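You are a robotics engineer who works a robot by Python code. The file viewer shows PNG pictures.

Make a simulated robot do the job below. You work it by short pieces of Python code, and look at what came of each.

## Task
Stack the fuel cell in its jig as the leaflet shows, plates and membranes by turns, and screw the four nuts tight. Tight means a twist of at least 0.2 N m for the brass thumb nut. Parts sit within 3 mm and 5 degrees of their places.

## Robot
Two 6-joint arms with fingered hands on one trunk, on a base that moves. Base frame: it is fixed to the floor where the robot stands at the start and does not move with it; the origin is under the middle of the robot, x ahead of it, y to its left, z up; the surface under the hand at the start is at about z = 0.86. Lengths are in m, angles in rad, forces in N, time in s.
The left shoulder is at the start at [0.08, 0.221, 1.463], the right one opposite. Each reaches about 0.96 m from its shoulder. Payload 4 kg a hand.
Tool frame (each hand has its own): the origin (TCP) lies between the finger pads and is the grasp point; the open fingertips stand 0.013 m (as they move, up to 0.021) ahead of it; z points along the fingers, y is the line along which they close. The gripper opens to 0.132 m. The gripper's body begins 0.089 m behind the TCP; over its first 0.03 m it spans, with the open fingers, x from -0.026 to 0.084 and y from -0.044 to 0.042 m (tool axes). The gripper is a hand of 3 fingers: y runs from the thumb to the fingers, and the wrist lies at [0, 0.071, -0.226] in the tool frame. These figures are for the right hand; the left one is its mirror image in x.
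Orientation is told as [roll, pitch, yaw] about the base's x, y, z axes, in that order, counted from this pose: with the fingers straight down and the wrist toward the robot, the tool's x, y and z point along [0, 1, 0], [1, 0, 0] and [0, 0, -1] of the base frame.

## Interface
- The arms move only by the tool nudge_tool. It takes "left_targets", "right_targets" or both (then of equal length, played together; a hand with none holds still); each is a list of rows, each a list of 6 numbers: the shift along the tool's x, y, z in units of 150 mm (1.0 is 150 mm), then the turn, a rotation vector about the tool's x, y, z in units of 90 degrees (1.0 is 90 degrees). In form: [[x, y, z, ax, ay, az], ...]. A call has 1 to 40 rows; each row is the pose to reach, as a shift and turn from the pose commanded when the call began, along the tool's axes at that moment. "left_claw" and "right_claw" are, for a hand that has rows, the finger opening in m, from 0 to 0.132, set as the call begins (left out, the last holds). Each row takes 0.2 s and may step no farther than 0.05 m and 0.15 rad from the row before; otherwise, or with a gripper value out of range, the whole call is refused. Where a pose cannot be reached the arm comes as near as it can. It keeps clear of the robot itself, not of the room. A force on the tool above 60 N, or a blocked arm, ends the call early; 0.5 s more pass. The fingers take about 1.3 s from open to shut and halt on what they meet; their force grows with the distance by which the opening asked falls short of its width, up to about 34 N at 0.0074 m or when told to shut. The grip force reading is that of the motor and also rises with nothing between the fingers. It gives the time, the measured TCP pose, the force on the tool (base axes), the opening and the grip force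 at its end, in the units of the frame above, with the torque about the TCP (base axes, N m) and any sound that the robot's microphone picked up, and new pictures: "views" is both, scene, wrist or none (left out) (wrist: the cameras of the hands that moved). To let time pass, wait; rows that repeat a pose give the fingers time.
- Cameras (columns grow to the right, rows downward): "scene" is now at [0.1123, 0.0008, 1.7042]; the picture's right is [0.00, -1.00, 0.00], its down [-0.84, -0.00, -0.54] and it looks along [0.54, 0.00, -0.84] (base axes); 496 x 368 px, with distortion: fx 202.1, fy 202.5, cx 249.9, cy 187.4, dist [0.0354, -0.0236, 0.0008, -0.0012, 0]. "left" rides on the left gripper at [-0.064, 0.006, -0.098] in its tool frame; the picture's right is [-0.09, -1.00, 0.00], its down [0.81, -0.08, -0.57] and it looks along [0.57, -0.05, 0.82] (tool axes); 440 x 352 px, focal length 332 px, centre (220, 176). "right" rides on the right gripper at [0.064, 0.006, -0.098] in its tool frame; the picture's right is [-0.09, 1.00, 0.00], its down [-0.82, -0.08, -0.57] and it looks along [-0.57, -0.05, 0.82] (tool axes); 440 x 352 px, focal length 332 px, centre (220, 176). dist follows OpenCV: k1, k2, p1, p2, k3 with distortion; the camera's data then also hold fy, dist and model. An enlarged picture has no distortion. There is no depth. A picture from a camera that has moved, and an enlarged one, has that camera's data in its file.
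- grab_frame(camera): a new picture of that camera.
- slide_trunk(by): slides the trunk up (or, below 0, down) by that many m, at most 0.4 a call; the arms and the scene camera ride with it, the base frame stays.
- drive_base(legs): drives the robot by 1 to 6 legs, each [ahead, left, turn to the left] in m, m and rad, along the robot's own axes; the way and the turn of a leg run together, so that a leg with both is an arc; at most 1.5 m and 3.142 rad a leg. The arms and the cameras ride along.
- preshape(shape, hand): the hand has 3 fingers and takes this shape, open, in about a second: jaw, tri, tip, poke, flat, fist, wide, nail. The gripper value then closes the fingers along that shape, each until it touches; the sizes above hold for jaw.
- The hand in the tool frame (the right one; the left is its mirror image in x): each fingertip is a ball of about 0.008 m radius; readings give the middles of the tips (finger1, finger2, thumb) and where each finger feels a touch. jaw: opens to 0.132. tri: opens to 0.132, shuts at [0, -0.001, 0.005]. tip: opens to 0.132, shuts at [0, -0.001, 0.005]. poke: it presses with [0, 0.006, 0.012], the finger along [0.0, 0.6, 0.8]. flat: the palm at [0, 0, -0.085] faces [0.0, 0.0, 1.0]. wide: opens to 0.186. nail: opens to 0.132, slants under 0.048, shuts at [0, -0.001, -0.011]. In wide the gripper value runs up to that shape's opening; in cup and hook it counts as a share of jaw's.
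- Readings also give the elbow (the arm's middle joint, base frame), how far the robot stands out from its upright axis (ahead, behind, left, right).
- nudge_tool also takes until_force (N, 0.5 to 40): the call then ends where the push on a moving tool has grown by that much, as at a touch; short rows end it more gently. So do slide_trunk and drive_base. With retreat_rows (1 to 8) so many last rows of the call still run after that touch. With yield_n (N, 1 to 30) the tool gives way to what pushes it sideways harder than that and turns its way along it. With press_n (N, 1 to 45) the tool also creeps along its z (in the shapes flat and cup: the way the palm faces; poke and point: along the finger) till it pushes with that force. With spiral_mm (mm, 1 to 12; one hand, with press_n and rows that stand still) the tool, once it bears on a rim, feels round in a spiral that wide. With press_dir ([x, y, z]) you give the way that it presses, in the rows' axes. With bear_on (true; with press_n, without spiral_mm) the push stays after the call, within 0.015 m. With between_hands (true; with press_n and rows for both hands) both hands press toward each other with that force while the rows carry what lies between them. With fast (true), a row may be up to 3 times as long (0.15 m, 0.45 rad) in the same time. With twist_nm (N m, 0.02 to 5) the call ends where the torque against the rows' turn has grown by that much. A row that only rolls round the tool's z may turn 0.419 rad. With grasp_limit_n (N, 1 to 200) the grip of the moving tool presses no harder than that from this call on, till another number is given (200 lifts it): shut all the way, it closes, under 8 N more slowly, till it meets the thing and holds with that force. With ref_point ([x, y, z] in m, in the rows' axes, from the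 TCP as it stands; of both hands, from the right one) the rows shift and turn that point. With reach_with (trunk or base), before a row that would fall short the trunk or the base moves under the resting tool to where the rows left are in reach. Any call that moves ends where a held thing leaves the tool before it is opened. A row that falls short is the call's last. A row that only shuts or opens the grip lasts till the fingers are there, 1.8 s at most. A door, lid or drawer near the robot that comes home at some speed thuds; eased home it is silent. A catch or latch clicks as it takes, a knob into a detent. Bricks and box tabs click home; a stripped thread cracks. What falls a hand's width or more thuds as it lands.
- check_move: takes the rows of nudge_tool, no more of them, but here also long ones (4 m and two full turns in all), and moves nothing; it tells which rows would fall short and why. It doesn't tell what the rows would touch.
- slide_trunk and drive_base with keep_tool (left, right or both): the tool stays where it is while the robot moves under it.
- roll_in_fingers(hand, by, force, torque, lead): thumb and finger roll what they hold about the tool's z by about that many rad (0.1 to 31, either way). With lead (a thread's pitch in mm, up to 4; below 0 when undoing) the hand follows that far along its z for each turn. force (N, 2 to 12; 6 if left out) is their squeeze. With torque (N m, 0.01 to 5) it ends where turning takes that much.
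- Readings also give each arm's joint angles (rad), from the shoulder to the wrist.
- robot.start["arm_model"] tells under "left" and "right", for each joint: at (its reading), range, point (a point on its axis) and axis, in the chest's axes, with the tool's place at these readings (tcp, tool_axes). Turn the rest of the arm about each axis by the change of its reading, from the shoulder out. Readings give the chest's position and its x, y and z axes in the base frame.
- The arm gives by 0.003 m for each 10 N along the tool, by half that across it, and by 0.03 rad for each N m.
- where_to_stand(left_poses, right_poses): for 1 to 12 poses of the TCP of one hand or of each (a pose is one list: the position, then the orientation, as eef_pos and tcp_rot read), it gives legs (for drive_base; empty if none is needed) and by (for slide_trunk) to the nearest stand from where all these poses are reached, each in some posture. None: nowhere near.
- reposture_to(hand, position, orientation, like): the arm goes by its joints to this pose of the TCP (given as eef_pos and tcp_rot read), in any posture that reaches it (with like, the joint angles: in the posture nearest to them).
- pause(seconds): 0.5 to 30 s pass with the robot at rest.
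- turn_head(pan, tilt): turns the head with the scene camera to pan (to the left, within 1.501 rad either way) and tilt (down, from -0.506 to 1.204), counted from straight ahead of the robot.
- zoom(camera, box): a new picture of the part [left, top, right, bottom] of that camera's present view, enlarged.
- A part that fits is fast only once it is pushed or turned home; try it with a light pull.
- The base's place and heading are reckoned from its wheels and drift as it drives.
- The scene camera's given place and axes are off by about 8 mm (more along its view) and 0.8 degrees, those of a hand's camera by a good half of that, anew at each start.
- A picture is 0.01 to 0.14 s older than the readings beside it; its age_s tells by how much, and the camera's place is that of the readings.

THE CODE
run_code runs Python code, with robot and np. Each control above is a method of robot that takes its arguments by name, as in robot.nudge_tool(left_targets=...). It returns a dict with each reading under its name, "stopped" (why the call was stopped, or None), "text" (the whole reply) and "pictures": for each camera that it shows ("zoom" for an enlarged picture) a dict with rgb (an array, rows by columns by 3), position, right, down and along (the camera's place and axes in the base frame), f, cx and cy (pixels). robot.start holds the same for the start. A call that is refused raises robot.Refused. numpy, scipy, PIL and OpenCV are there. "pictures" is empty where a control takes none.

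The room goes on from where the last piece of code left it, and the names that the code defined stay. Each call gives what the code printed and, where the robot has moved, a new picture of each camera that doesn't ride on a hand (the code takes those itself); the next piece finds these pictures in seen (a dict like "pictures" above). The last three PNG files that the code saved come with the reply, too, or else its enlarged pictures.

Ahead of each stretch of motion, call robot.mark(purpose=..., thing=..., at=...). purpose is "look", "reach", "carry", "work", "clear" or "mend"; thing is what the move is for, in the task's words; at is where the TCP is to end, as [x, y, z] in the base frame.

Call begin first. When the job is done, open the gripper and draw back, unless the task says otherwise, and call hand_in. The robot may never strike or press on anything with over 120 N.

Request:
begin()

```text
The code runs in /workdir/runs/start0.
clock: 0.0
left_eef_pos: [0.7285, 0.2207, 0.9873]
left_tcp_rot: [0.0, -0.499, 0.0]
left_ft_force: [-0.3, 0.3, -1.1]
left_moment: [0.02, 0.01, 0.0]
left_finger_gap: 0.1318
left_grip_force: 0.0
left_shape: jaw
left_fingertips: [[-0.0117, 0.0742, 0.0056], [0.0115, 0.0738, 0.0043], [0.0003, -0.075, 0.004]]
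left_joint angles: [0.0, 0.644, 0.0, 1.143, 0.0, -1.981, 0.0]
left_elbow: [0.3349, 0.223, 1.186]
right_eef_pos: [0.6754, -0.104, 0.9858]
right_tcp_rot: [-0.001, 0.005, 0.0]
right_ft_force: [0.7, -0.5, 0.2]
right_moment: [0.0, 0.01, 0.03]
right_finger_gap: 0.1319
right_grip_force: 0.1
right_shape: jaw
right_fingertips: [[0.012, 0.0737, 0.0052], [-0.0117, 0.0735, 0.006], [0.0, -0.0751, 0.0036]]
right_joint angles: [-0.173, 1.21, 0.0, 0.012, 0.117, -1.911, 0.173]
right_elbow: [0.4373, -0.1559, 1.3662]
trunk travel left (down, up): [-0.716, 0.124]
robot x, y, heading: [0.0048, 0.0019, -0.001]
stands out: [0.807, 0.29, 0.293, 0.303]
chest position: [0.0066, 0.0004, 1.4625]
chest axes: [[1.0, 0.0, -0.004], [0.0, 1.0, -0.0003], [0.004, 0.0003, 1.0]]
head pan, tilt: [0.002, 0.997]
at 0 s; pictures: scene
```

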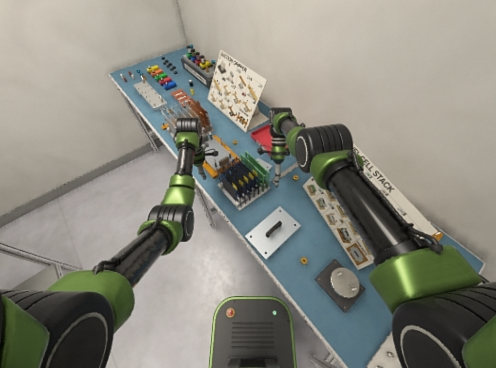

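```python
import numpy as np
from PIL import Image
print(robot.start.keys())
for k,v in robot.start.items():
    if k not in('pictures','text'): print(k,v)
def save(p,name):
    Image.fromarray(np.asarray(p['rgb']).astype(np.uint8)).save(name)
for i,b in enumerate([[190,110,330,230],[290,130,450,290],[220,190,380,330]]):
    r=robot.zoom(camera='scene',box=b)
    p=r['pictures']['zoom']
    print({k:(v if k!='rgb' else v.shape) for k,v in p.items()})
    save(p,f'z{i}.png')
```

```text
dict_keys(['stopped', 'text', 'clock', 'left_eef_pos', 'left_tcp_rot', 'left_ft_force', 'left_moment', 'left_finger_gap', 'left_grip_force', 'left_shape', 'left_fingertips', 'left_joint angles', 'left_elbow', 'right_eef_pos', 'right_tcp_rot', 'right_ft_force', 'right_moment', 'right_finger_gap', 'right_grip_force', 'right_shape', 'right_fingertips', 'right_joint angles', 'right_elbow', 'trunk travel left (down, up)', 'robot x, y, heading', 'stands out', 'chest position', 'chest axes', 'head pan, tilt', 'pictures', 'arm_model'])
stopped None
clock 0.0
left_eef_pos [0.7285, 0.2207, 0.9873]
left_tcp_rot [0.0, -0.499, 0.0]
left_ft_force [-0.3, 0.3, -1.1]
left_moment [0.02, 0.01, 0.0]
left_finger_gap 0.1318
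left_grip_force 0.0
left_shape jaw
left_fingertips [[-0.0117, 0.0742, 0.0056], [0.0115, 0.0738, 0.0043], [0.0003, -0.075, 0.004]]
left_joint angles [0.0, 0.644, 0.0, 1.143, 0.0, -1.981, 0.0]
left_elbow [0.3349, 0.223, 1.186]
right_eef_pos [0.6754, -0.104, 0.9858]
right_tcp_rot [-0.001, 0.005, 0.0]
right_ft_force [0.7, -0.5, 0.2]
right_moment [0.0, 0.01, 0.03]
right_finger_gap 0.1319
right_grip_force 0.1
right_shape jaw
right_fingertips [[0.012, 0.0737, 0.0052], [-0.0117, 0.0735, 0.006], [0.0, -0.0751, 0.0036]]
right_joint angles [-0.173, 1.21, 0.0, 0.012, 0.117, -1.911, 0.173]
right_elbow [0.4373, -0.1559, 1.3662]
trunk travel left (down, up) [-0.716, 0.124]
robot x, y, heading [0.0048, 0.0019, -0.001]
stands out [0.807, 0.29, 0.293, 0.303]
chest position [0.0066, 0.0004, 1.4625]
chest axes [[1.0, 0.0, -0.004], [0.0, 1.0, -0.0003], [0.004, 0.0003, 1.0]]
head pan, tilt [0.002, 0.997]
arm_model {'left': {'at': [0.0, 0.64333, 0.0, 1.14232, -0.00017, -1.98095, -0.00052], 'range': [[-1.8675, 1.8675], [-1.15192, 2.16421], [0.0, 0.0], [0.03491, 2.56563], [-2.86234, 2.86234], [-2.00713, 2.00713], [-3.00197, 3.00197]], 'point': [[0.0737, 0.2203, 0.1041], [0.0742, 0.2203, 0.0005], [0.142, 0.2203, -0.0892], [0.3306, 0.2204, -0.2757], [0.4456, 0.2204, -0.289], [0.6727, 0.2204, -0.2385], [0.6594, 0.2204, -0.3072]], 'axis': [[-0.004, -0.0003, 1.0], [0.0, -1.0, -0.0004], [0.0, 0.0, 0.0], [0.0, -1.0, -0.0004], [-0.9761, 0.0001, -0.2172], [0.0, -1.0, -0.0006], [0.1901, -0.0006, 0.9818]], 'slides': [False, False, False, False, False, False, False], 'tcp': [0.7204, 0.2205, -0.4701], 'tool_axes': [[0.0005, 1.0, 0.0005], [0.8743, -0.0007, 0.4855], [0.4855, 0.0002, -0.8743]]}, 'right': {'at': [-0.17296, 1.20882, 0.0, 0.01239, 0.11694, -1.91131, 0.17226], 'range': [[-1.8675, 1.8675], [-1.15192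, 2.16421], [0.0, 0.0], [0.03491, 2.56563], [-2.86234, 2.86234], [-2.00713, 2.00713], [-3.00197, 3.00197]], 'point': [[0.0737, -0.2214, 0.104], [0.0742, -0.2213, 0.0004], [0.178, -0.2032, -0.0391], [0.4332, -0.1587, -0.0955], [0.522, -0.1432, -0.1683], [0.7376, -0.1056, -0.247], [0.6927, -0.1056, -0.3008]], 'axis': [[0.004, 0.0003, -1.0], [0.172, -0.9851, 0.0003], [0.0, 0.0, 0.0], [0.172, -0.9851, 0.0003], [0.9269, 0.1618, -0.3387], [0.1319, -0.9852, -0.1095], [-0.6408, -0.0005, -0.7677]], 'slides': [False, False, False, False, False, False, False], 'tcp': [0.6675, -0.1057, -0.4728], 'tool_axes': [[-0.0003, 1.0, -0.0003], [1.0, 0.0003, 0.0027], [0.0027, -0.0003, -1.0]]}}
{'position': array([1.1230e-01, 8.0000e-04, 1.7042e+00]), 'right': array([ 2.3e-03, -1.0e+00,  3.0e-04]), 'down': array([-0.842 , -0.0021, -0.5395]), 'along': array([ 0.5395,  0.001 , -0.842 ]), 'f': 624.5, 'cx': 216.7, 'cy': 237.5, 'age_s': 0.05, 'rgb': (369, 496, 3)}
{'position': array([1.1230e-01, 8.0000e-04, 1.7042e+00]), 'right': array([ 2.3e-03, -1.0e+00,  3.0e-04]), 'down': array([-0.842 , -0.0021, -0.5395]), 'along': array([ 0.5395,  0.001 , -0.842 ]), 'f': 469.8, 'cx': -29.8, 'cy': 132.6, 'age_s': 0.05, 'rgb': (369, 496, 3)}
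{'position': array([1.1230e-01, 8.0000e-04, 1.7042e+00]), 'right': array([ 2.3e-03, -1.0e+00,  3.0e-04]), 'down': array([-0.842 , -0.0021, -0.5395]), 'along': array([ 0.5395,  0.001 , -0.842 ]), 'f': 540.8, 'cx': 115.3, 'cy': -6.9, 'age_s': 0.05, 'rgb': (369, 496, 3)}
at 0 s; pictures: z0.png, z1.png, z2.png
```

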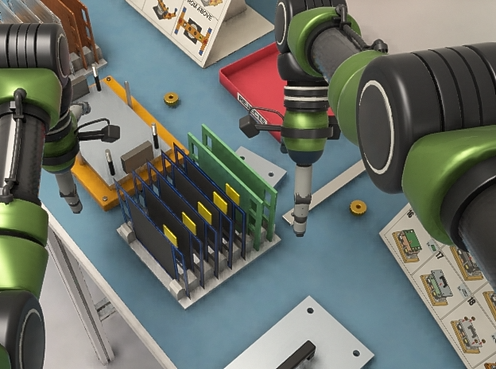

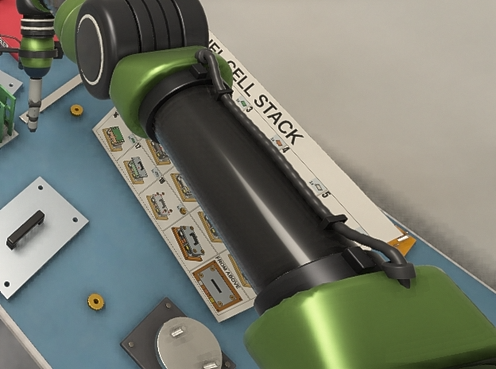

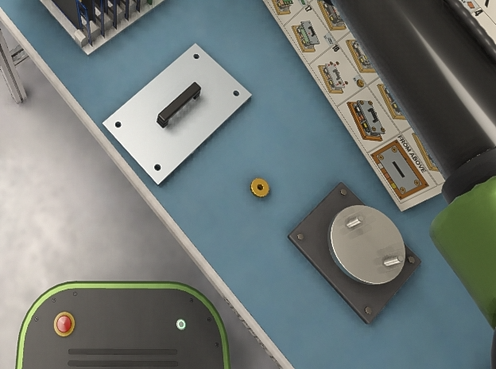

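```python
def Z(cam,b,name=None):
    r=robot.zoom(camera=cam,box=b)
    p=r['pictures']['zoom']
    if name: save(p,name)
    return p
def G(cam,name=None,scale=2):
    r=robot.grab_frame(camera=cam)
    p=r['pictures'][cam]
    if name:
        im=Image.fromarray(np.asarray(p['rgb']).astype(np.uint8))
        im=im.resize((im.width*scale,im.height*scale),Image.LANCZOS); im.save(name)
    return p
s0=G('scene','s0.png',3)
l0=G('left','l0.png')
r0=G('right','r0.png')
for p in(s0,l0,r0): print({k:(v if k!='rgb' else v.shape) for k,v in p.items()})
```

```text
{'position': array([1.1230e-01, 8.0000e-04, 1.7042e+00]), 'right': array([ 2.3e-03, -1.0e+00,  3.0e-04]), 'down': array([-0.842 , -0.0021, -0.5395]), 'along': array([ 0.5395,  0.001 , -0.842 ]), 'f': 202.1, 'cx': 249.9, 'cy': 187.4, 'fy': 202.5, 'dist': array([ 0.0354, -0.0236,  0.0008, -0.0012,  0.    ]), 'model': 'radial', 'age_s': 0.05, 'rgb': (368, 496, 3)}
{'position': array([0.6876, 0.1572, 1.0767]), 'right': array([-0.8746, -0.0924, -0.4761]), 'down': array([-0.3411,  0.8149,  0.4685]), 'along': array([ 0.3446,  0.5721, -0.7443]), 'f': 332.2, 'cx': 220.0, 'cy': 176.0, 'age_s': 0.032, 'rgb': (352, 440, 3)}
{'position': array([ 0.6813, -0.0407,  1.0828]), 'right': array([ 0.9957, -0.0922, -0.0041]), 'down': array([-0.073 , -0.8146,  0.5753]), 'along': array([-0.0564, -0.5726, -0.8179]), 'f': 332.2, 'cx': 220.0, 'cy': 176.0, 'age_s': 0.04, 'rgb': (352, 440, 3)}
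at 0 s; pictures: s0.png, l0.png, r0.png
```

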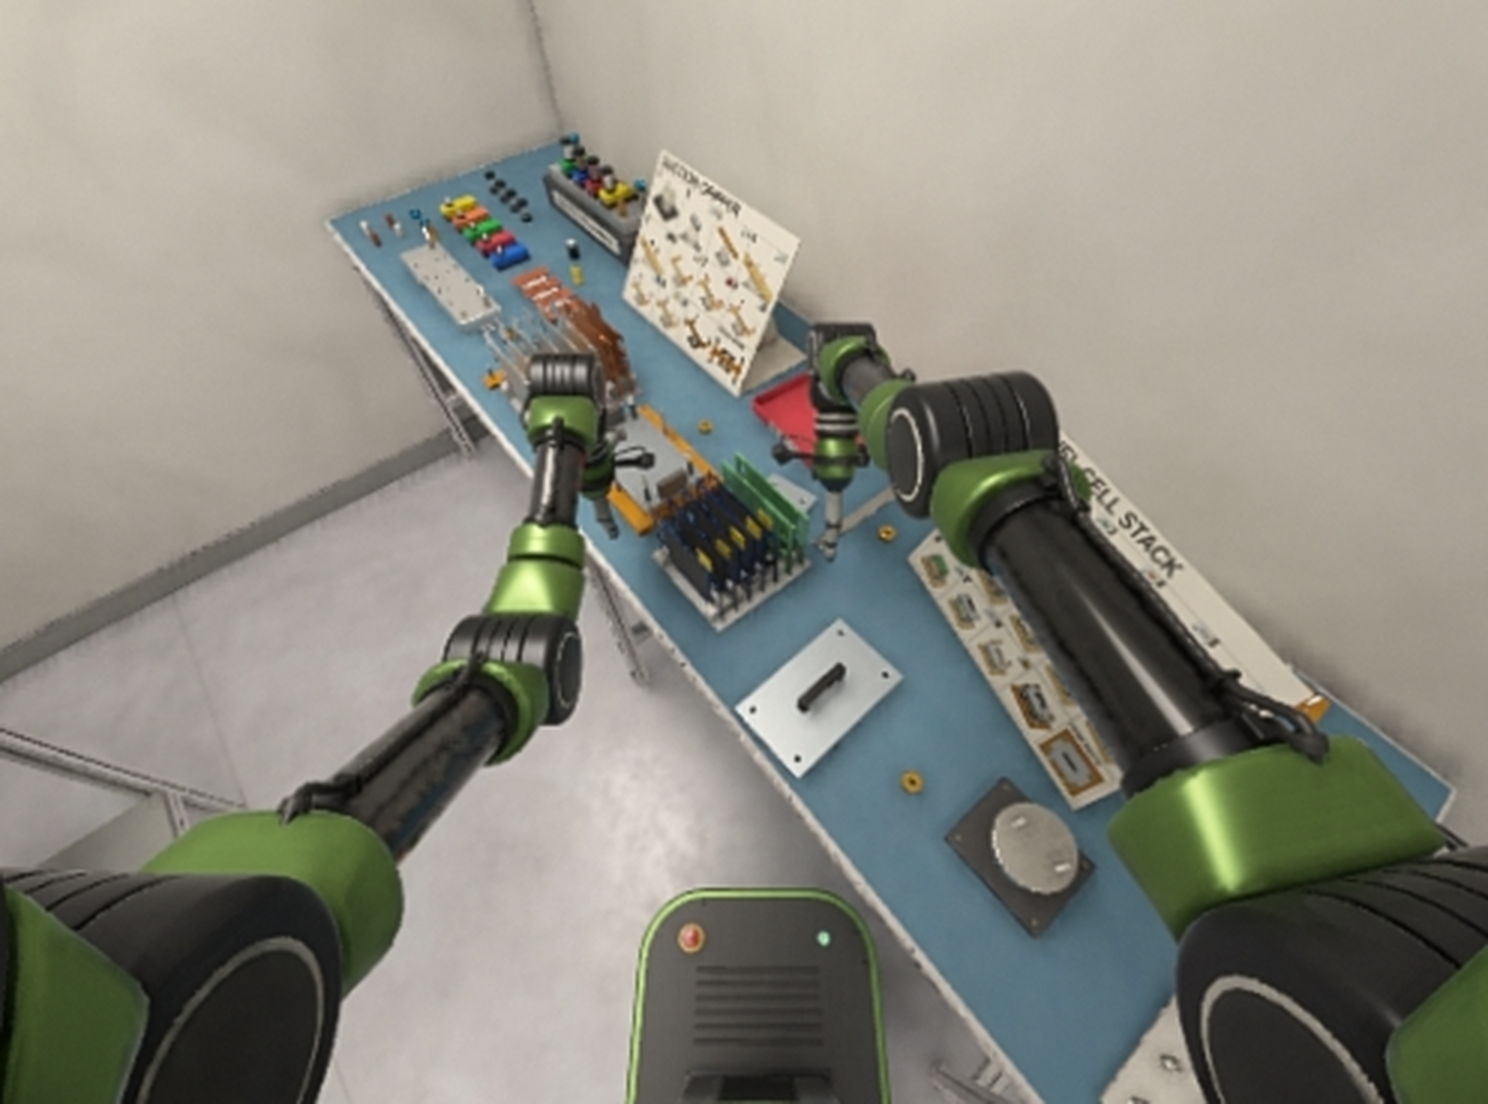

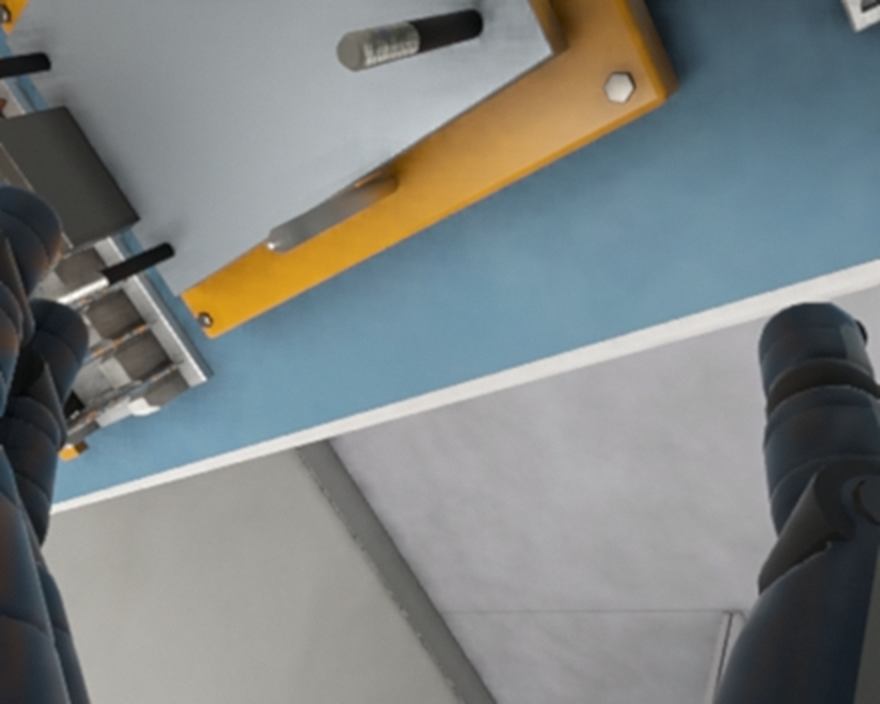

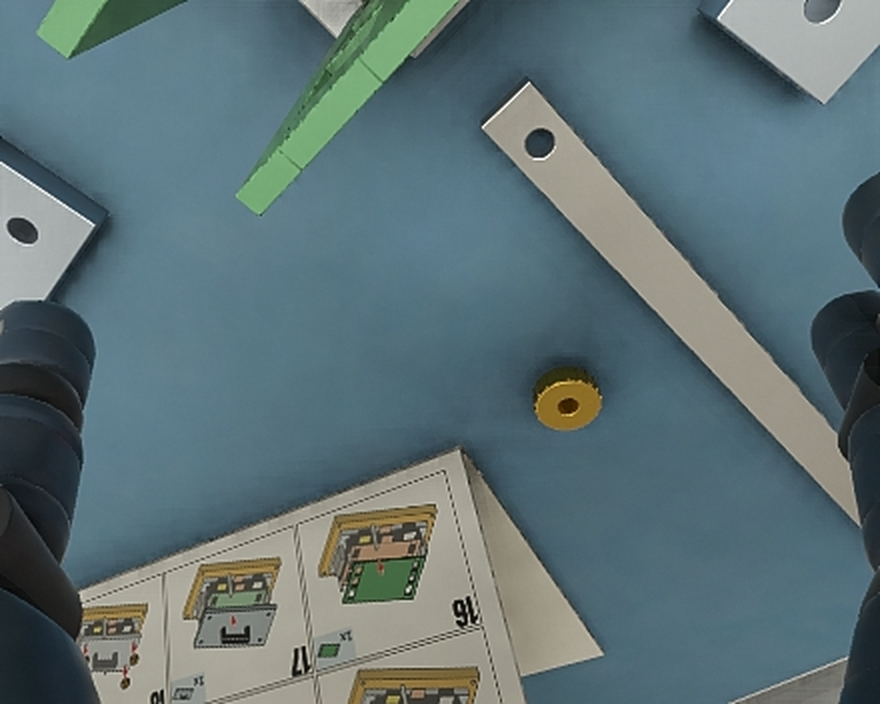

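```python
def ZS(cam,b,name,scale=2):
    p=Z(cam,b)
    im=Image.fromarray(np.asarray(p['rgb']).astype(np.uint8))
    im=im.resize((im.width*scale,im.height*scale),Image.LANCZOS); im.save(name)
    return p
a=ZS('scene',[150,85,233,147],'z0.png')
b=ZS('scene',[195,125,278,187],'z1.png')
c=ZS('scene',[210,150,293,212],'z2.png')
```

```text
at 0 s; pictures: z0.png, z1.png, z2.png
```

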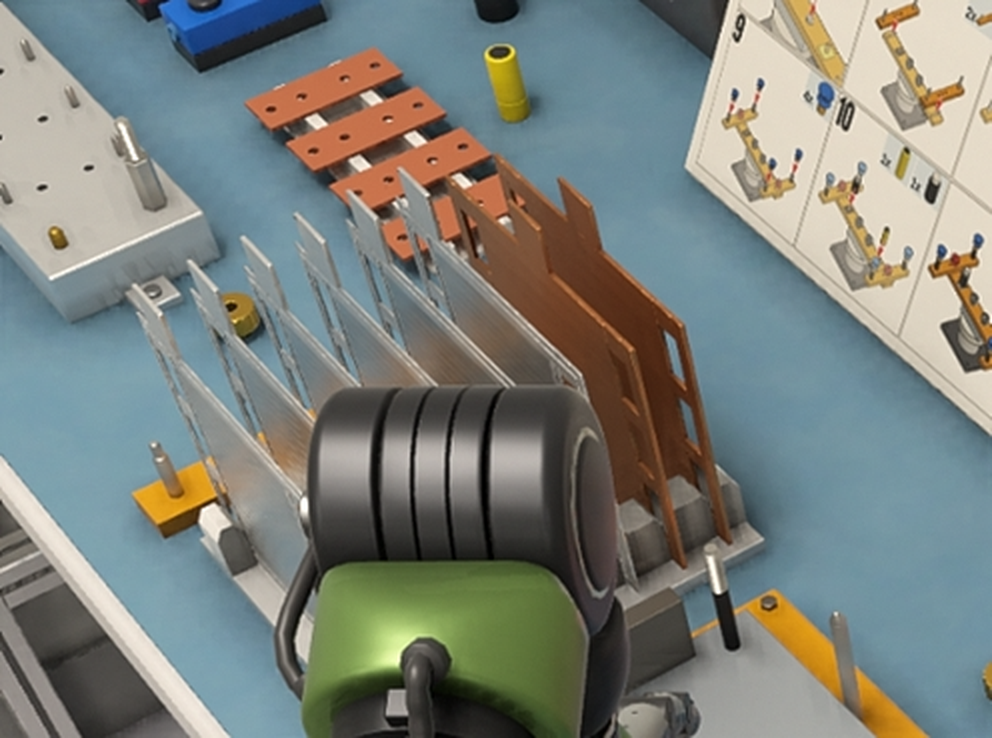

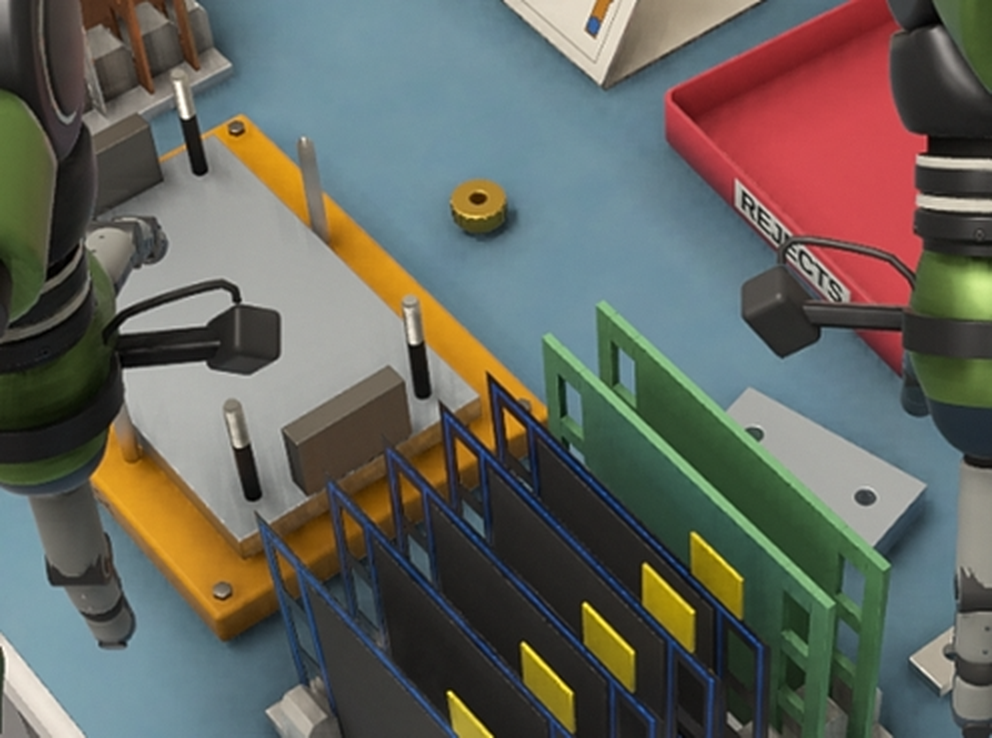

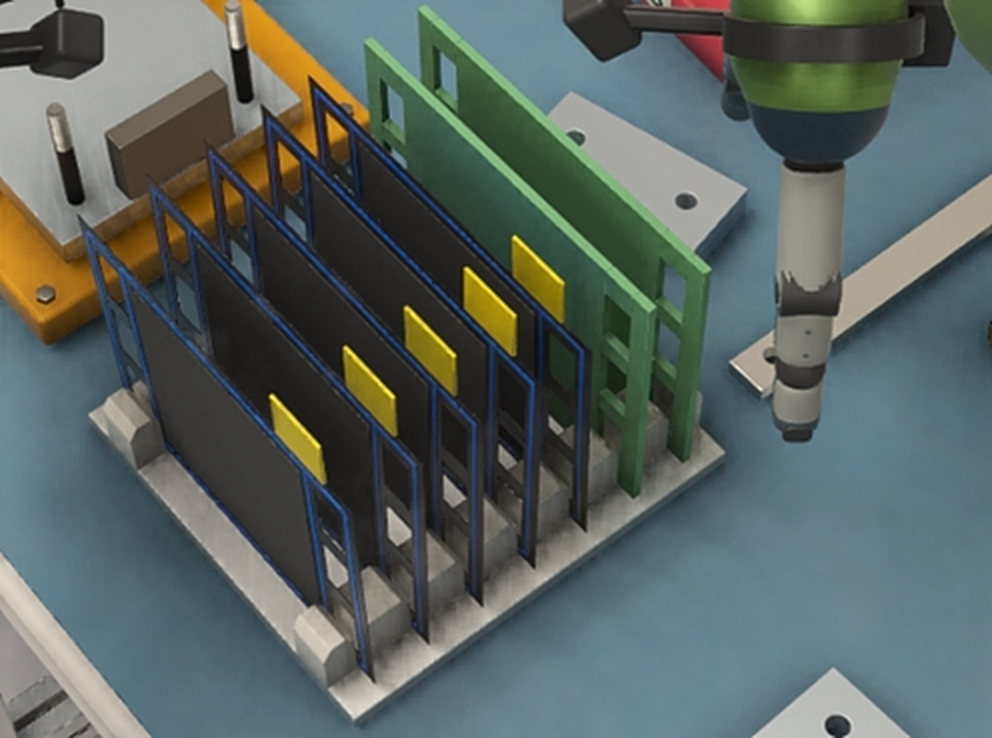

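```python
import cv2
def ray(p,u,v):
    if 'dist' in p and p['dist'] is not None:
        K=np.array([[p['f'],0,p['cx']],[0,p.get('fy',p['f']),p['cy']],[0,0,1]])
        x,y=cv2.undistortPoints(np.array([[[u,v]]],float),K,np.array(p['dist']))[0,0]
    else:
        x=(u-p['cx'])/p['f'];y=(v-p['cy'])/p['f']
    d=np.array(p['along'])+x*np.array(p['right'])+y*np.array(p['down'])
    return np.array(p['position']),d/np.linalg.norm(d)
def bp(p,u,v,z=0.86,s=1):
    o,d=ray(p,(u+0.5)/s-0.5,(v+0.5)/s-0.5)
    return o+d*(z-o[2])/d[2]
def proj(p,X):
    X=np.asarray(X,float)-np.array(p['position'])
    x=X@np.array(p['right']);y=X@np.array(p['down']);z=X@np.array(p['along'])
    x=x/z;y=y/z
    if 'dist' in p and p['dist'] is not None:
        k1,k2,p1,p2,k3=p['dist'];r2=x*x+y*y;g=1+k1*r2+k2*r2*r2
        x,y=x*g+2*p1*x*y+p2*(r2+2*x*x),y*g+p1*(r2+2*y*y)+2*p2*x*y
    return np.stack([p['cx']+p['f']*x,p['cy']+p.get('fy',p['f'])*y],-1)
np.set_printoptions(precision=4,suppress=True,linewidth=160)
pts={'tbl far-left front':(327,221),'tbl far-left back':(560,142),'tbl front1':(700,690),'tbl front2':(1035,1100),'tbl back right':(1455,790),
'nut1':(705,427),'nut2':(886,533),'nut3':(911,781),'top':(820,697),'leafL':(908,560),'leafR':(1075,808),'rackR':(720,630),'rackR2':(812,565),'rackR3':(652,557),'jig corner':(640,535),'nut4':(510,333)}
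for k,(u,v) in pts.items(): print(k,bp(s0,u,v,0.86,3))
a=ZS('right',[0,200,300,352],'z0.png')
b=ZS('scene',[295,165,378,227],'z1.png')
c=ZS('scene',[315,210,398,272],'z2.png')
```

```text
tbl far-left front [1.679  1.0758 0.86  ]
tbl far-left back [2.1071 0.5595 0.86  ]
tbl front1 [0.4343 0.075  0.86  ]
tbl front2 [-0.0123 -0.2984  0.86  ]
tbl back right [ 0.297  -0.9429  0.86  ]
nut1 [0.9642 0.0905 0.86  ]
nut2 [ 0.7149 -0.229   0.86  ]
nut3 [ 0.3084 -0.2137  0.86  ]
top [ 0.4241 -0.099   0.86  ]
leafL [ 0.6602 -0.2589  0.86  ]
leafR [ 0.2762 -0.4224  0.86  ]
rackR [0.5309 0.0489 0.86  ]
rackR2 [ 0.65   -0.0994  0.86  ]
rackR3 [0.665  0.1659 0.86  ]
jig corner [0.7096 0.1902 0.86  ]
nut4 [1.2414 0.5224 0.86  ]
at 0 s; pictures: z0.png, z1.png, z2.png
```

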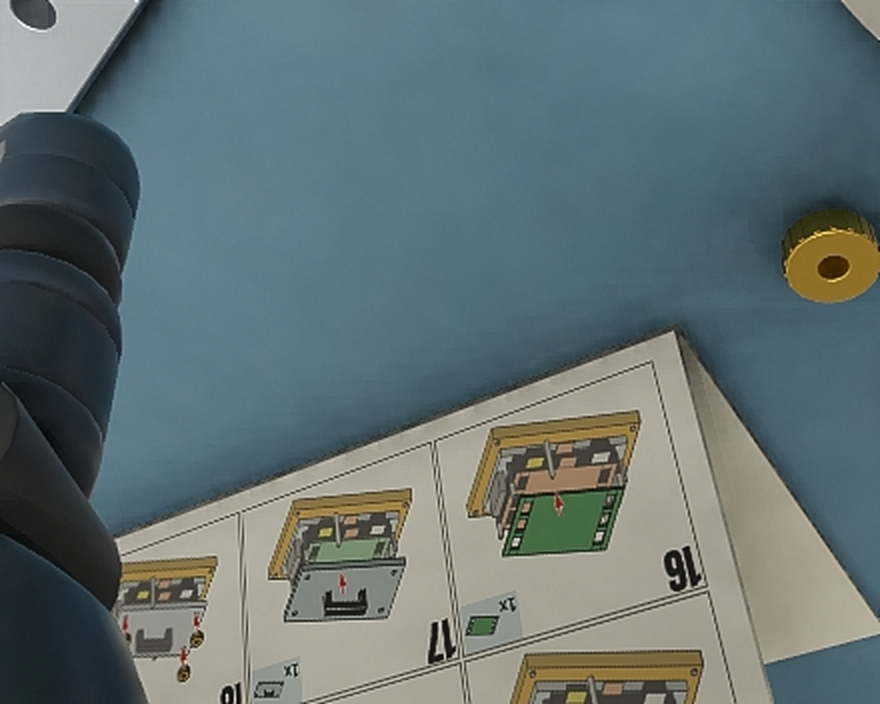

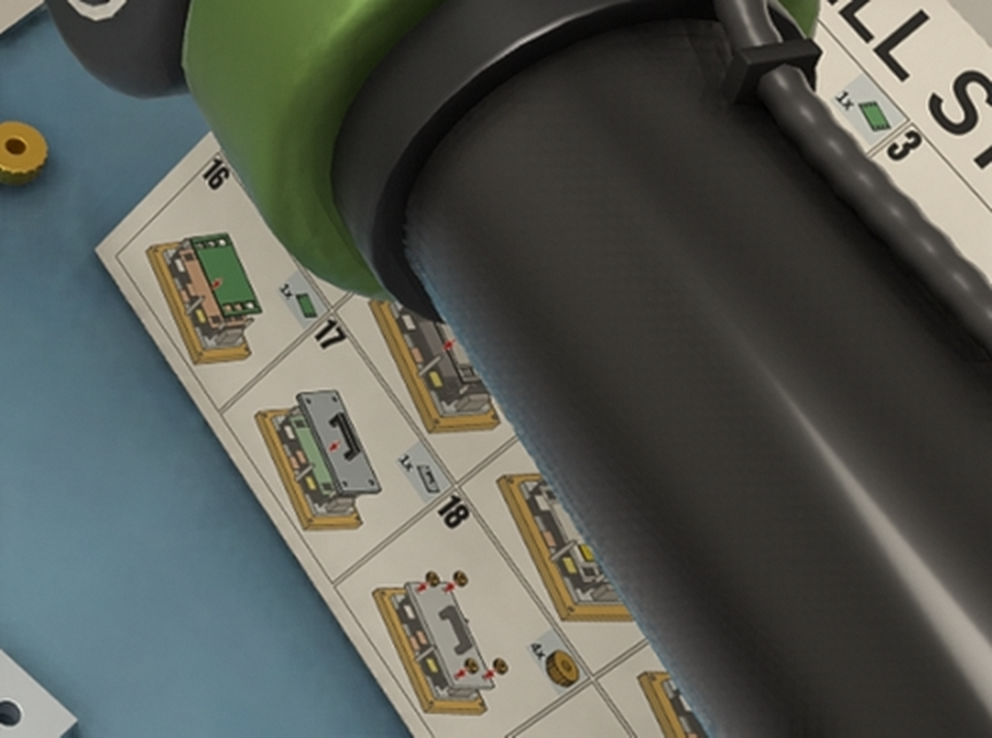

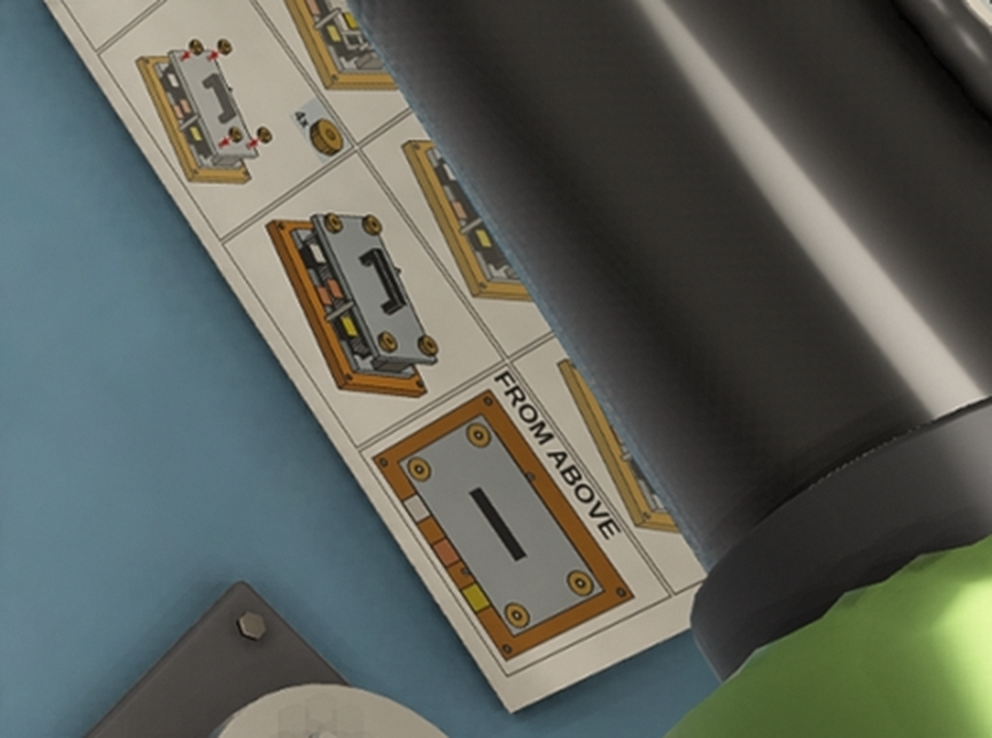

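```python
from scipy.spatial.transform import Rotation as Rot
from scipy.optimize import least_squares
print(robot.start['text'])
ang=np.arctan2(1.0758+0.2984,1.679+0.0123);print(ang,np.degrees(ang))
U=np.array([np.cos(ang),np.sin(ang),0]);N=np.array([np.sin(ang),-np.cos(ang),0])
def un(p): return np.array([p@N,p@U,p[2]])
for k,(u,v) in {**pts,'mc1':(623,298),'mc2':(737,393),'rej':(752,405)}.items(): print(k,un(bp(s0,u,v,0.86,3)))
for z in (0,0.3,0.6,0.86):
    print(z,[ (bp(s0,u,v,z,3),un(bp(s0,u,v,z,3))) for u,v in[(180,800),(0,735),(245,812)]])
print('legs',[un(bp(s0,u,v,0,3)) for u,v in[(470,455),(643,683)]])
a=ZS('scene',[0,215,120,305],'z0.png')
b=ZS('scene',[130,130,250,250],'z1.png')
```

```text
clock: 0.0
left_eef_pos: [0.7285, 0.2207, 0.9873]
left_tcp_rot: [0.0, -0.499, 0.0]
left_ft_force: [-0.3, 0.3, -1.1]
left_moment: [0.02, 0.01, 0.0]
left_finger_gap: 0.1318
left_grip_force: 0.0
left_shape: jaw
left_fingertips: [[-0.0117, 0.0742, 0.0056], [0.0115, 0.0738, 0.0043], [0.0003, -0.075, 0.004]]
left_joint angles: [0.0, 0.644, 0.0, 1.143, 0.0, -1.981, 0.0]
left_elbow: [0.3349, 0.223, 1.186]
right_eef_pos: [0.6754, -0.104, 0.9858]
right_tcp_rot: [-0.001, 0.005, 0.0]
right_ft_force: [0.7, -0.5, 0.2]
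right_moment: [0.0, 0.01, 0.03]
right_finger_gap: 0.1319
right_grip_force: 0.1
right_shape: jaw
right_fingertips: [[0.012, 0.0737, 0.0052], [-0.0117, 0.0735, 0.006], [0.0, -0.0751, 0.0036]]
right_joint angles: [-0.173, 1.21, 0.0, 0.012, 0.117, -1.911, 0.173]
right_elbow: [0.4373, -0.1559, 1.3662]
trunk travel left (down, up): [-0.716, 0.124]
robot x, y, heading: [0.0048, 0.0019, -0.001]
stands out: [0.807, 0.29, 0.293, 0.303]
chest position: [0.0066, 0.0004, 1.4625]
chest axes: [[1.0, 0.0, -0.004], [0.0, 1.0, -0.0003], [0.004, 0.0003, 1.0]]
head pan, tilt: [0.002, 0.997]
0.6823232326116184 39.09424149236887
tbl far-left front [0.2238 1.9815 0.86  ]
tbl far-left back [0.8945 1.9881 0.86  ]
tbl front1 [0.2156 0.3844 0.86  ]
tbl front2 [ 0.2239 -0.1978  0.86  ]
tbl back right [ 0.9191 -0.3641  0.86  ]
nut1 [0.5378 0.8054 0.86  ]
nut2 [0.6285 0.4105 0.86  ]
nut3 [0.3603 0.1045 0.86  ]
top [0.3443 0.2667 0.86  ]
leafL [0.6172 0.3492 0.86  ]
leafR [ 0.502 -0.052  0.86 ]
rackR [0.2968 0.4429 0.86  ]
rackR2 [0.487  0.4418 0.86  ]
rackR3 [0.2906 0.6207 0.86  ]
jig corner [0.2999 0.6707 0.86  ]
nut4 [0.3774 1.2929 0.86  ]
mc1 [0.6347 1.2467 0.86  ]
mc2 [0.6442 0.8407 0.86  ]
rej [0.6462 0.7953 0.86  ]
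0 [(array([0.4608, 1.5062, 0.    ]), array([-0.8784,  1.3075,  0.    ])), (array([0.6255, 2.1218, 0.    ]), array([-1.2523,  1.8235,  0.    ])), (array([0.4319, 1.3204, 0.    ]), array([-0.7524,  1.1678,  0.    ]))]
0.3 [(array([0.3995, 1.2412, 0.3   ]), array([-0.7114,  1.0927,  0.3   ])), (array([0.5352, 1.7485, 0.3   ]), array([-1.0195,  1.5179,  0.3   ])), (array([0.3756, 1.0881, 0.3   ]), array([-0.6076,  0.9777,  0.3   ]))]
0.6 [(array([0.3381, 0.9762, 0.6   ]), array([-0.5444,  0.878 ,  0.6   ])), (array([0.4448, 1.3751, 0.6   ]), array([-0.7867,  1.2124,  0.6   ])), (array([0.3194, 0.8558, 0.6   ]), array([-0.4628,  0.7875,  0.6   ]))]
0.86 [(array([0.2849, 0.7465, 0.86  ]), array([-0.3997,  0.6919,  0.86  ])), (array([0.3665, 1.0515, 0.86  ]), array([-0.5849,  0.9475,  0.86  ])), (array([0.2706, 0.6545, 0.86  ]), array([-0.3373,  0.6227,  0.86  ]))]
legs [array([0.244 , 1.9678, 0.    ]), array([0.2459, 0.8102, 0.    ])]
at 0 s; pictures: z0.png, z1.png
```

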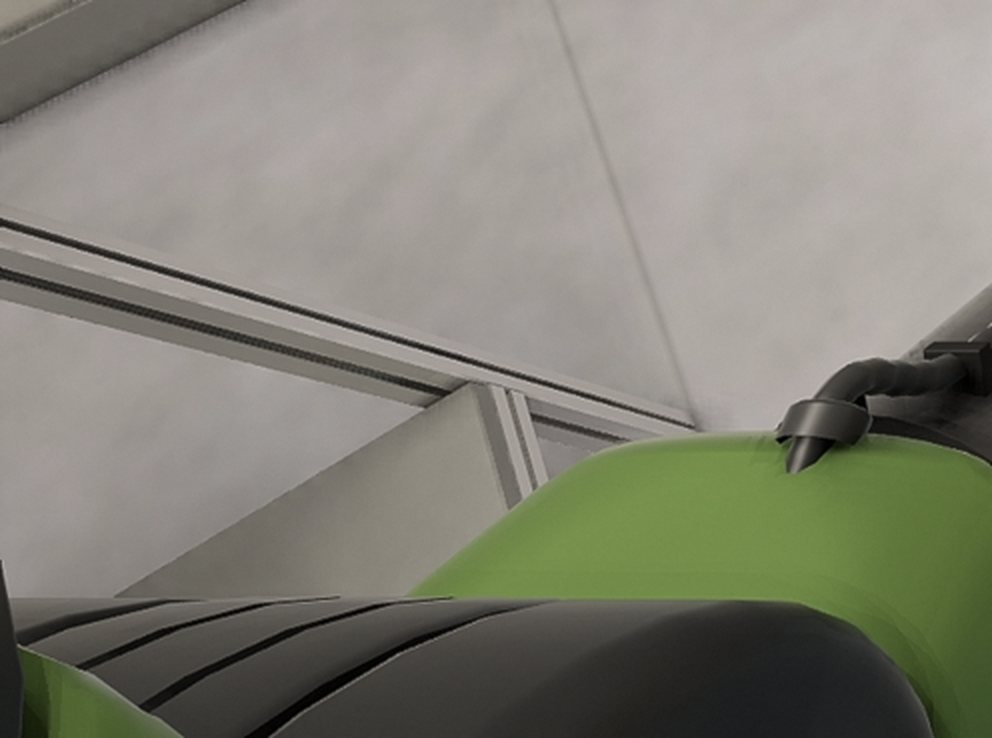

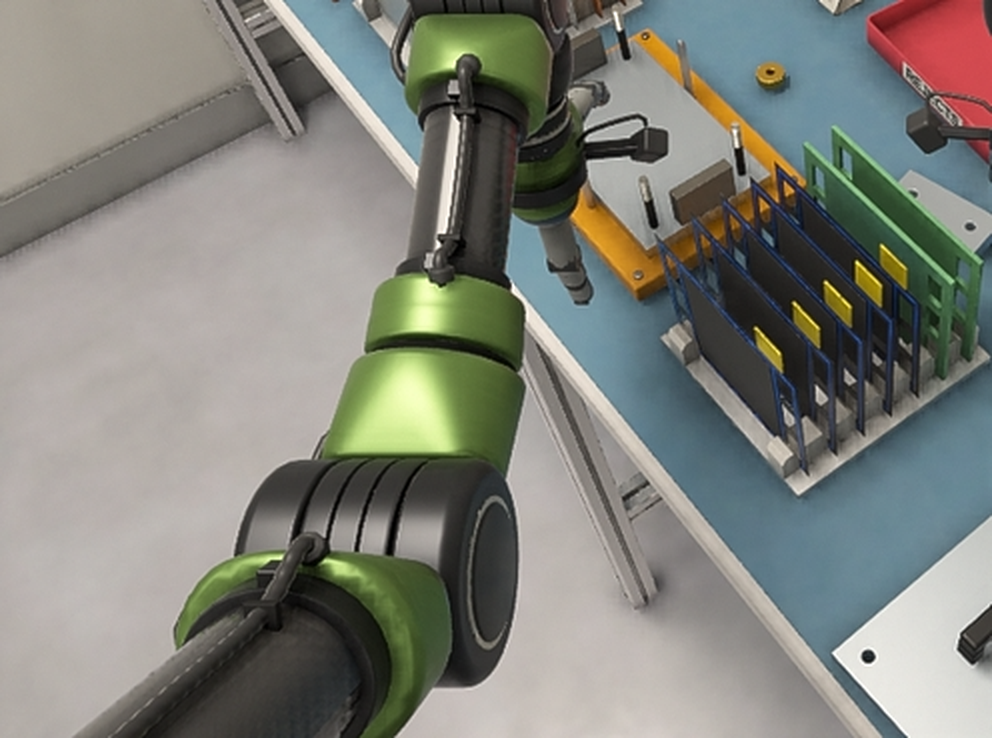

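```python
AM=robot.start['arm_model']
IDX=[0,1,3,4,5,6]
def fk(side,q):
    m=AM[side];R=np.eye(3);t=np.zeros(3);pts=[]
    for i in range(7):
        a=np.array(m['axis'][i]);p=np.array(m['point'][i])
        pts.append(R@p+t)
        if i==2: continue
        Ri=Rot.from_rotvec(a/np.linalg.norm(a)*(q[i]-m['at'][i])).as_matrix()
        t=R@(p-Ri@p)+t;R=R@Ri
    T=np.array(m['tool_axes']).T
    u_,_,v_=np.linalg.svd(T);T=u_@v_
    return R@np.array(m['tcp'])+t,R@T,np.array(pts)
R0=np.array([[0,1,0],[1,0,0],[0,0,-1.]]).T
def rpy2R(r): return Rot.from_euler('xyz',r).as_matrix()@R0
def R2rpy(R): return Rot.from_matrix(R@R0.T).as_euler('xyz')
def ik(side,p,R,q0=None):
    m=AM[side];rg=np.array(m['range'])[IDX]
    if q0 is None:q0=[0,0.6,0,1.0,0,-1.5,0]
    x0=np.clip(np.array(q0,float)[IDX],rg[:,0]+1e-3,rg[:,1]-1e-3)
    def full(x):
        q=np.zeros(7);q[IDX]=x;return q
    def f(x):
        pp,RR,_=fk(side,full(x))
        return np.r_[pp-p,0.2*Rot.from_matrix(RR@R.T).as_rotvec()]
    s=least_squares(f,x0,bounds=(rg[:,0],rg[:,1]))
    return full(s.x),np.linalg.norm(s.fun)
print(rpy2R(robot.start['left_tcp_rot']).T, fk('left',robot.start['left_joint angles'])[1].T)
print('base front',[bp(s0,760,890,z,3) for z in(0.2,0.3,0.4)])
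for n0 in(-0.12,-0.2,-0.28):
  for cz in (1.4625,1.586):
    print('stand n',n0,'chest z',cz)
    for name,side,n,u,z,pit in[('rack far','right',0.47,0.53,0.99,0),('rack far up','right',0.47,0.53,1.04,0),('rack far up2','right',0.44,0.53,1.13,-0.4),('rack near','right',0.31,0.53,1.0,0),('rack near up','right',0.31,0.53,1.05,0),('jig','right',0.32,0.76,0.9,-1.5),('jig hi','right',0.32,0.76,1.05,-1.57),('nut1','right',0.54,0.805,0.87,0),('nut2','right',0.63,0.41,0.87,0),('nut3','right',0.36,0.1,0.87,0),('nut4','left',0.38,1.29,0.87,0),('jigL','left',0.32,0.86,0.9,-1.5)]:
        q,e=ik(side,np.array([n-n0,u-0.78,z-cz]),rpy2R([0,pit,0]))
        print('  ',name,q.round(2),round(e,4))
```

```text
[[ 0.      1.      0.    ]
 [ 0.8781  0.      0.4785]
 [ 0.4785  0.     -0.8781]] [[ 0.      1.      0.0004]
 [ 0.8736 -0.0002  0.4866]
 [ 0.4866  0.0004 -0.8736]]
base front [array([ 0.2332, -0.0201,  0.2   ]), array([ 0.2252, -0.0187,  0.3   ]), array([ 0.2171, -0.0173,  0.4   ])]
stand n -0.12 chest z 1.4625
   rack far [ 0.05  0.37  0.    1.4  -0.05 -2.01 -0.09] 0.1181
   rack far up [ 0.05  0.27  0.    1.65 -0.06 -2.01 -0.1 ] 0.144
   rack far up2 [ 0.07  0.07  0.    2.16 -0.02 -2.01 -0.08] 0.1165
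   rack near [ 0.08 -0.25  0.    2.16 -0.07 -2.01 -0.13] 0.1332
   rack near up [ 0.08 -0.3   0.    2.3  -0.07 -2.01 -0.13] 0.1541
   jig [-0.95 -0.31  0.    1.67 -0.77 -0.98  1.27] 0.0
   jig hi [-0.97 -0.37  0.    2.11 -0.72 -1.25  1.02] 0.0
   nut1 [-0.36  0.97  0.    0.21  0.23 -1.67  0.32] 0.0468
   nut2 [ 0.2   0.99  0.    0.21 -0.13 -1.59 -0.17] 0.0827
   nut3 [ 0.77  0.95  0.    0.21 -0.47 -1.61 -0.68] 0.0236
   nut4 [ 0.53  0.62  0.    0.79 -0.37 -2.01 -0.6 ] 0.0099
   jigL [-0.77 -0.43  0.    1.75 -0.74 -0.84  1.14] 0.0
stand n -0.12 chest z 1.586
   rack far [ 0.05  0.76  0.    0.52 -0.04 -2.01 -0.05] 0.0127
   rack far up [ 0.05  1.06  0.    0.03 -0.03 -1.91 -0.05] 0.0319
   rack far up2 [ 0.06  0.1   0.    1.88 -0.02 -2.01 -0.08] 0.0628
   rack near [ 0.08 -0.09  0.    1.73 -0.06 -2.01 -0.1 ] 0.0774
   rack near up [ 0.08 -0.17  0.    1.92 -0.06 -2.01 -0.11] 0.1011
   jig [-0.95 -0.14  0.    1.11 -1.04 -0.74  1.67] 0.0
   jig hi [-0.97 -0.33  0.    1.72 -0.84 -1.    1.3 ] 0.0
   nut1 [-0.37  0.81  0.    0.21  0.23 -1.37  0.28] 0.0941
   nut2 [ 0.2   0.84  0.    0.21 -0.13 -1.32 -0.15] 0.1296
   nut3 [ 0.78  0.79  0.    0.21 -0.47 -1.31 -0.58] 0.0723
   nut4 [ 0.53  0.75  0.    0.21 -0.33 -1.5  -0.41] 0.0241
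   jigL [-0.78 -0.25  0.    1.21 -1.07 -0.61  1.58] 0.0
stand n -0.2 chest z 1.4625
   rack far [ 0.04  1.2   0.    0.03 -0.03 -1.95 -0.04] 0.0043
   rack far up [ 0.04  1.25  0.    0.03 -0.03 -2.01 -0.05] 0.0198
   rack far up2 [ 0.06  0.33  0.    1.84 -0.02 -2.01 -0.07] 0.1059
   rack near [ 0.06  0.    0.    1.9  -0.06 -2.01 -0.1 ] 0.1341
   rack near up [ 0.06 -0.04  0.    2.05 -0.06 -2.01 -0.11] 0.1564
   jig [-0.73 -0.17  0.    1.56 -0.69 -0.86  1.05] 0.0
   jig hi [-0.74 -0.22  0.    1.99 -0.61 -1.14  0.82] 0.0
   nut1 [-0.33  0.99  0.    0.21  0.21 -1.54  0.28] 0.0924
   nut2 [ 0.18  1.01  0.    0.21 -0.12 -1.45 -0.15] 0.1322
   nut3 [ 0.7   0.97  0.    0.21 -0.43 -1.54 -0.6 ] 0.0591
   nut4 [ 0.47  0.94  0.    0.21 -0.3  -1.74 -0.43] 0.0142
   jigL [-0.56 -0.27  0.    1.64 -0.59 -0.75  0.87] 0.0
stand n -0.2 chest z 1.586
   rack far [ 0.04  0.95  0.    0.21 -0.03 -1.76 -0.04] 0.0278
   rack far up [ 0.04  1.02  0.    0.21 -0.03 -1.88 -0.04] 0.0125
   rack far up2 [ 0.05  0.38  0.    1.53 -0.02 -2.01 -0.06] 0.0491
   rack near [ 0.06  0.21  0.    1.36 -0.05 -2.01 -0.08] 0.0704
   rack near up [ 0.06  0.1   0.    1.62 -0.05 -2.01 -0.09] 0.0985
   jig [-0.73  0.01  0.    0.95 -1.06 -0.58  1.54] 0.0
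   jig hi [-0.74 -0.19  0.    1.61 -0.75 -0.86  1.09] 0.0
   nut1 [-0.33  0.84  0.    0.21  0.21 -1.28  0.24] 0.1395
   nut2 [ 0.18  0.87  0.    0.21 -0.12 -1.22 -0.13] 0.1792
   nut3 [ 0.7   0.82  0.    0.21 -0.43 -1.26 -0.51] 0.1073
   nut4 [ 0.47  0.79  0.    0.21 -0.3  -1.43 -0.36] 0.0623
   jigL [-0.56 -0.09  0.    1.07 -1.02 -0.46  1.38] 0.0
stand n -0.28 chest z 1.4625
   rack far [ 0.04  1.14  0.    0.21 -0.03 -1.89 -0.04] 0.0427
   rack far up [ 0.04  1.21  0.    0.21 -0.03 -1.99 -0.04] 0.0334
   rack far up2 [ 0.05  0.69  0.    1.31 -0.02 -2.01 -0.06] 0.0814
   rack near [ 0.05  0.34  0.    1.46 -0.05 -2.01 -0.09] 0.1236
   rack near up [ 0.05  0.26  0.    1.69 -0.06 -2.01 -0.1 ] 0.1488
   jig [-0.58 -0.01  0.    1.38 -0.61 -0.77  0.89] 0.0
   jig hi [-0.59 -0.05  0.    1.83 -0.51 -1.06  0.68] 0.0
   nut1 [-0.3   1.01  0.    0.21  0.19 -1.42  0.24] 0.1409
   nut2 [ 0.17  1.02  0.    0.21 -0.11 -1.33 -0.13] 0.1845
   nut3 [ 0.63  0.99  0.    0.21 -0.39 -1.45 -0.53] 0.0981
   nut4 [ 0.42  0.97  0.    0.21 -0.27 -1.63 -0.37] 0.0566
   jigL [-0.43 -0.09  0.    1.47 -0.49 -0.69  0.7 ] 0.0
stand n -0.28 chest z 1.586
   rack far [ 0.04  0.98  0.    0.21 -0.03 -1.62 -0.03] 0.0752
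   rack far up [ 0.04  1.05  0.    0.21 -0.03 -1.73 -0.04] 0.0604
   rack far up2 [ 0.05  0.75  0.    0.98 -0.02 -2.01 -0.05] 0.0134
   rack near [ 0.05  0.8   0.    0.45 -0.04 -2.01 -0.05] 0.018
   rack near up [ 0.05  1.07  0.    0.03 -0.03 -1.94 -0.05] 0.0349
   jig [-0.59  0.23  0.    0.66 -1.17 -0.44  1.57] 0.0
   jig hi [-0.59 -0.03  0.    1.44 -0.67 -0.76  0.93] 0.0
   nut1 [-0.3   0.87  0.    0.21  0.2  -1.19  0.21] 0.1882
   nut2 [ 0.17  0.89  0.    0.21 -0.11 -1.13 -0.12] 0.232
   nut3 [ 0.64  0.84  0.    0.21 -0.4  -1.2  -0.46] 0.1461
   nut4 [ 0.42  0.82  0.    0.21 -0.27 -1.34 -0.32] 0.1039
   jigL [-0.43  0.12  0.    0.82 -1.04 -0.36  1.32] 0.0
at 0 s; pictures: none, as the robot has not moved
```

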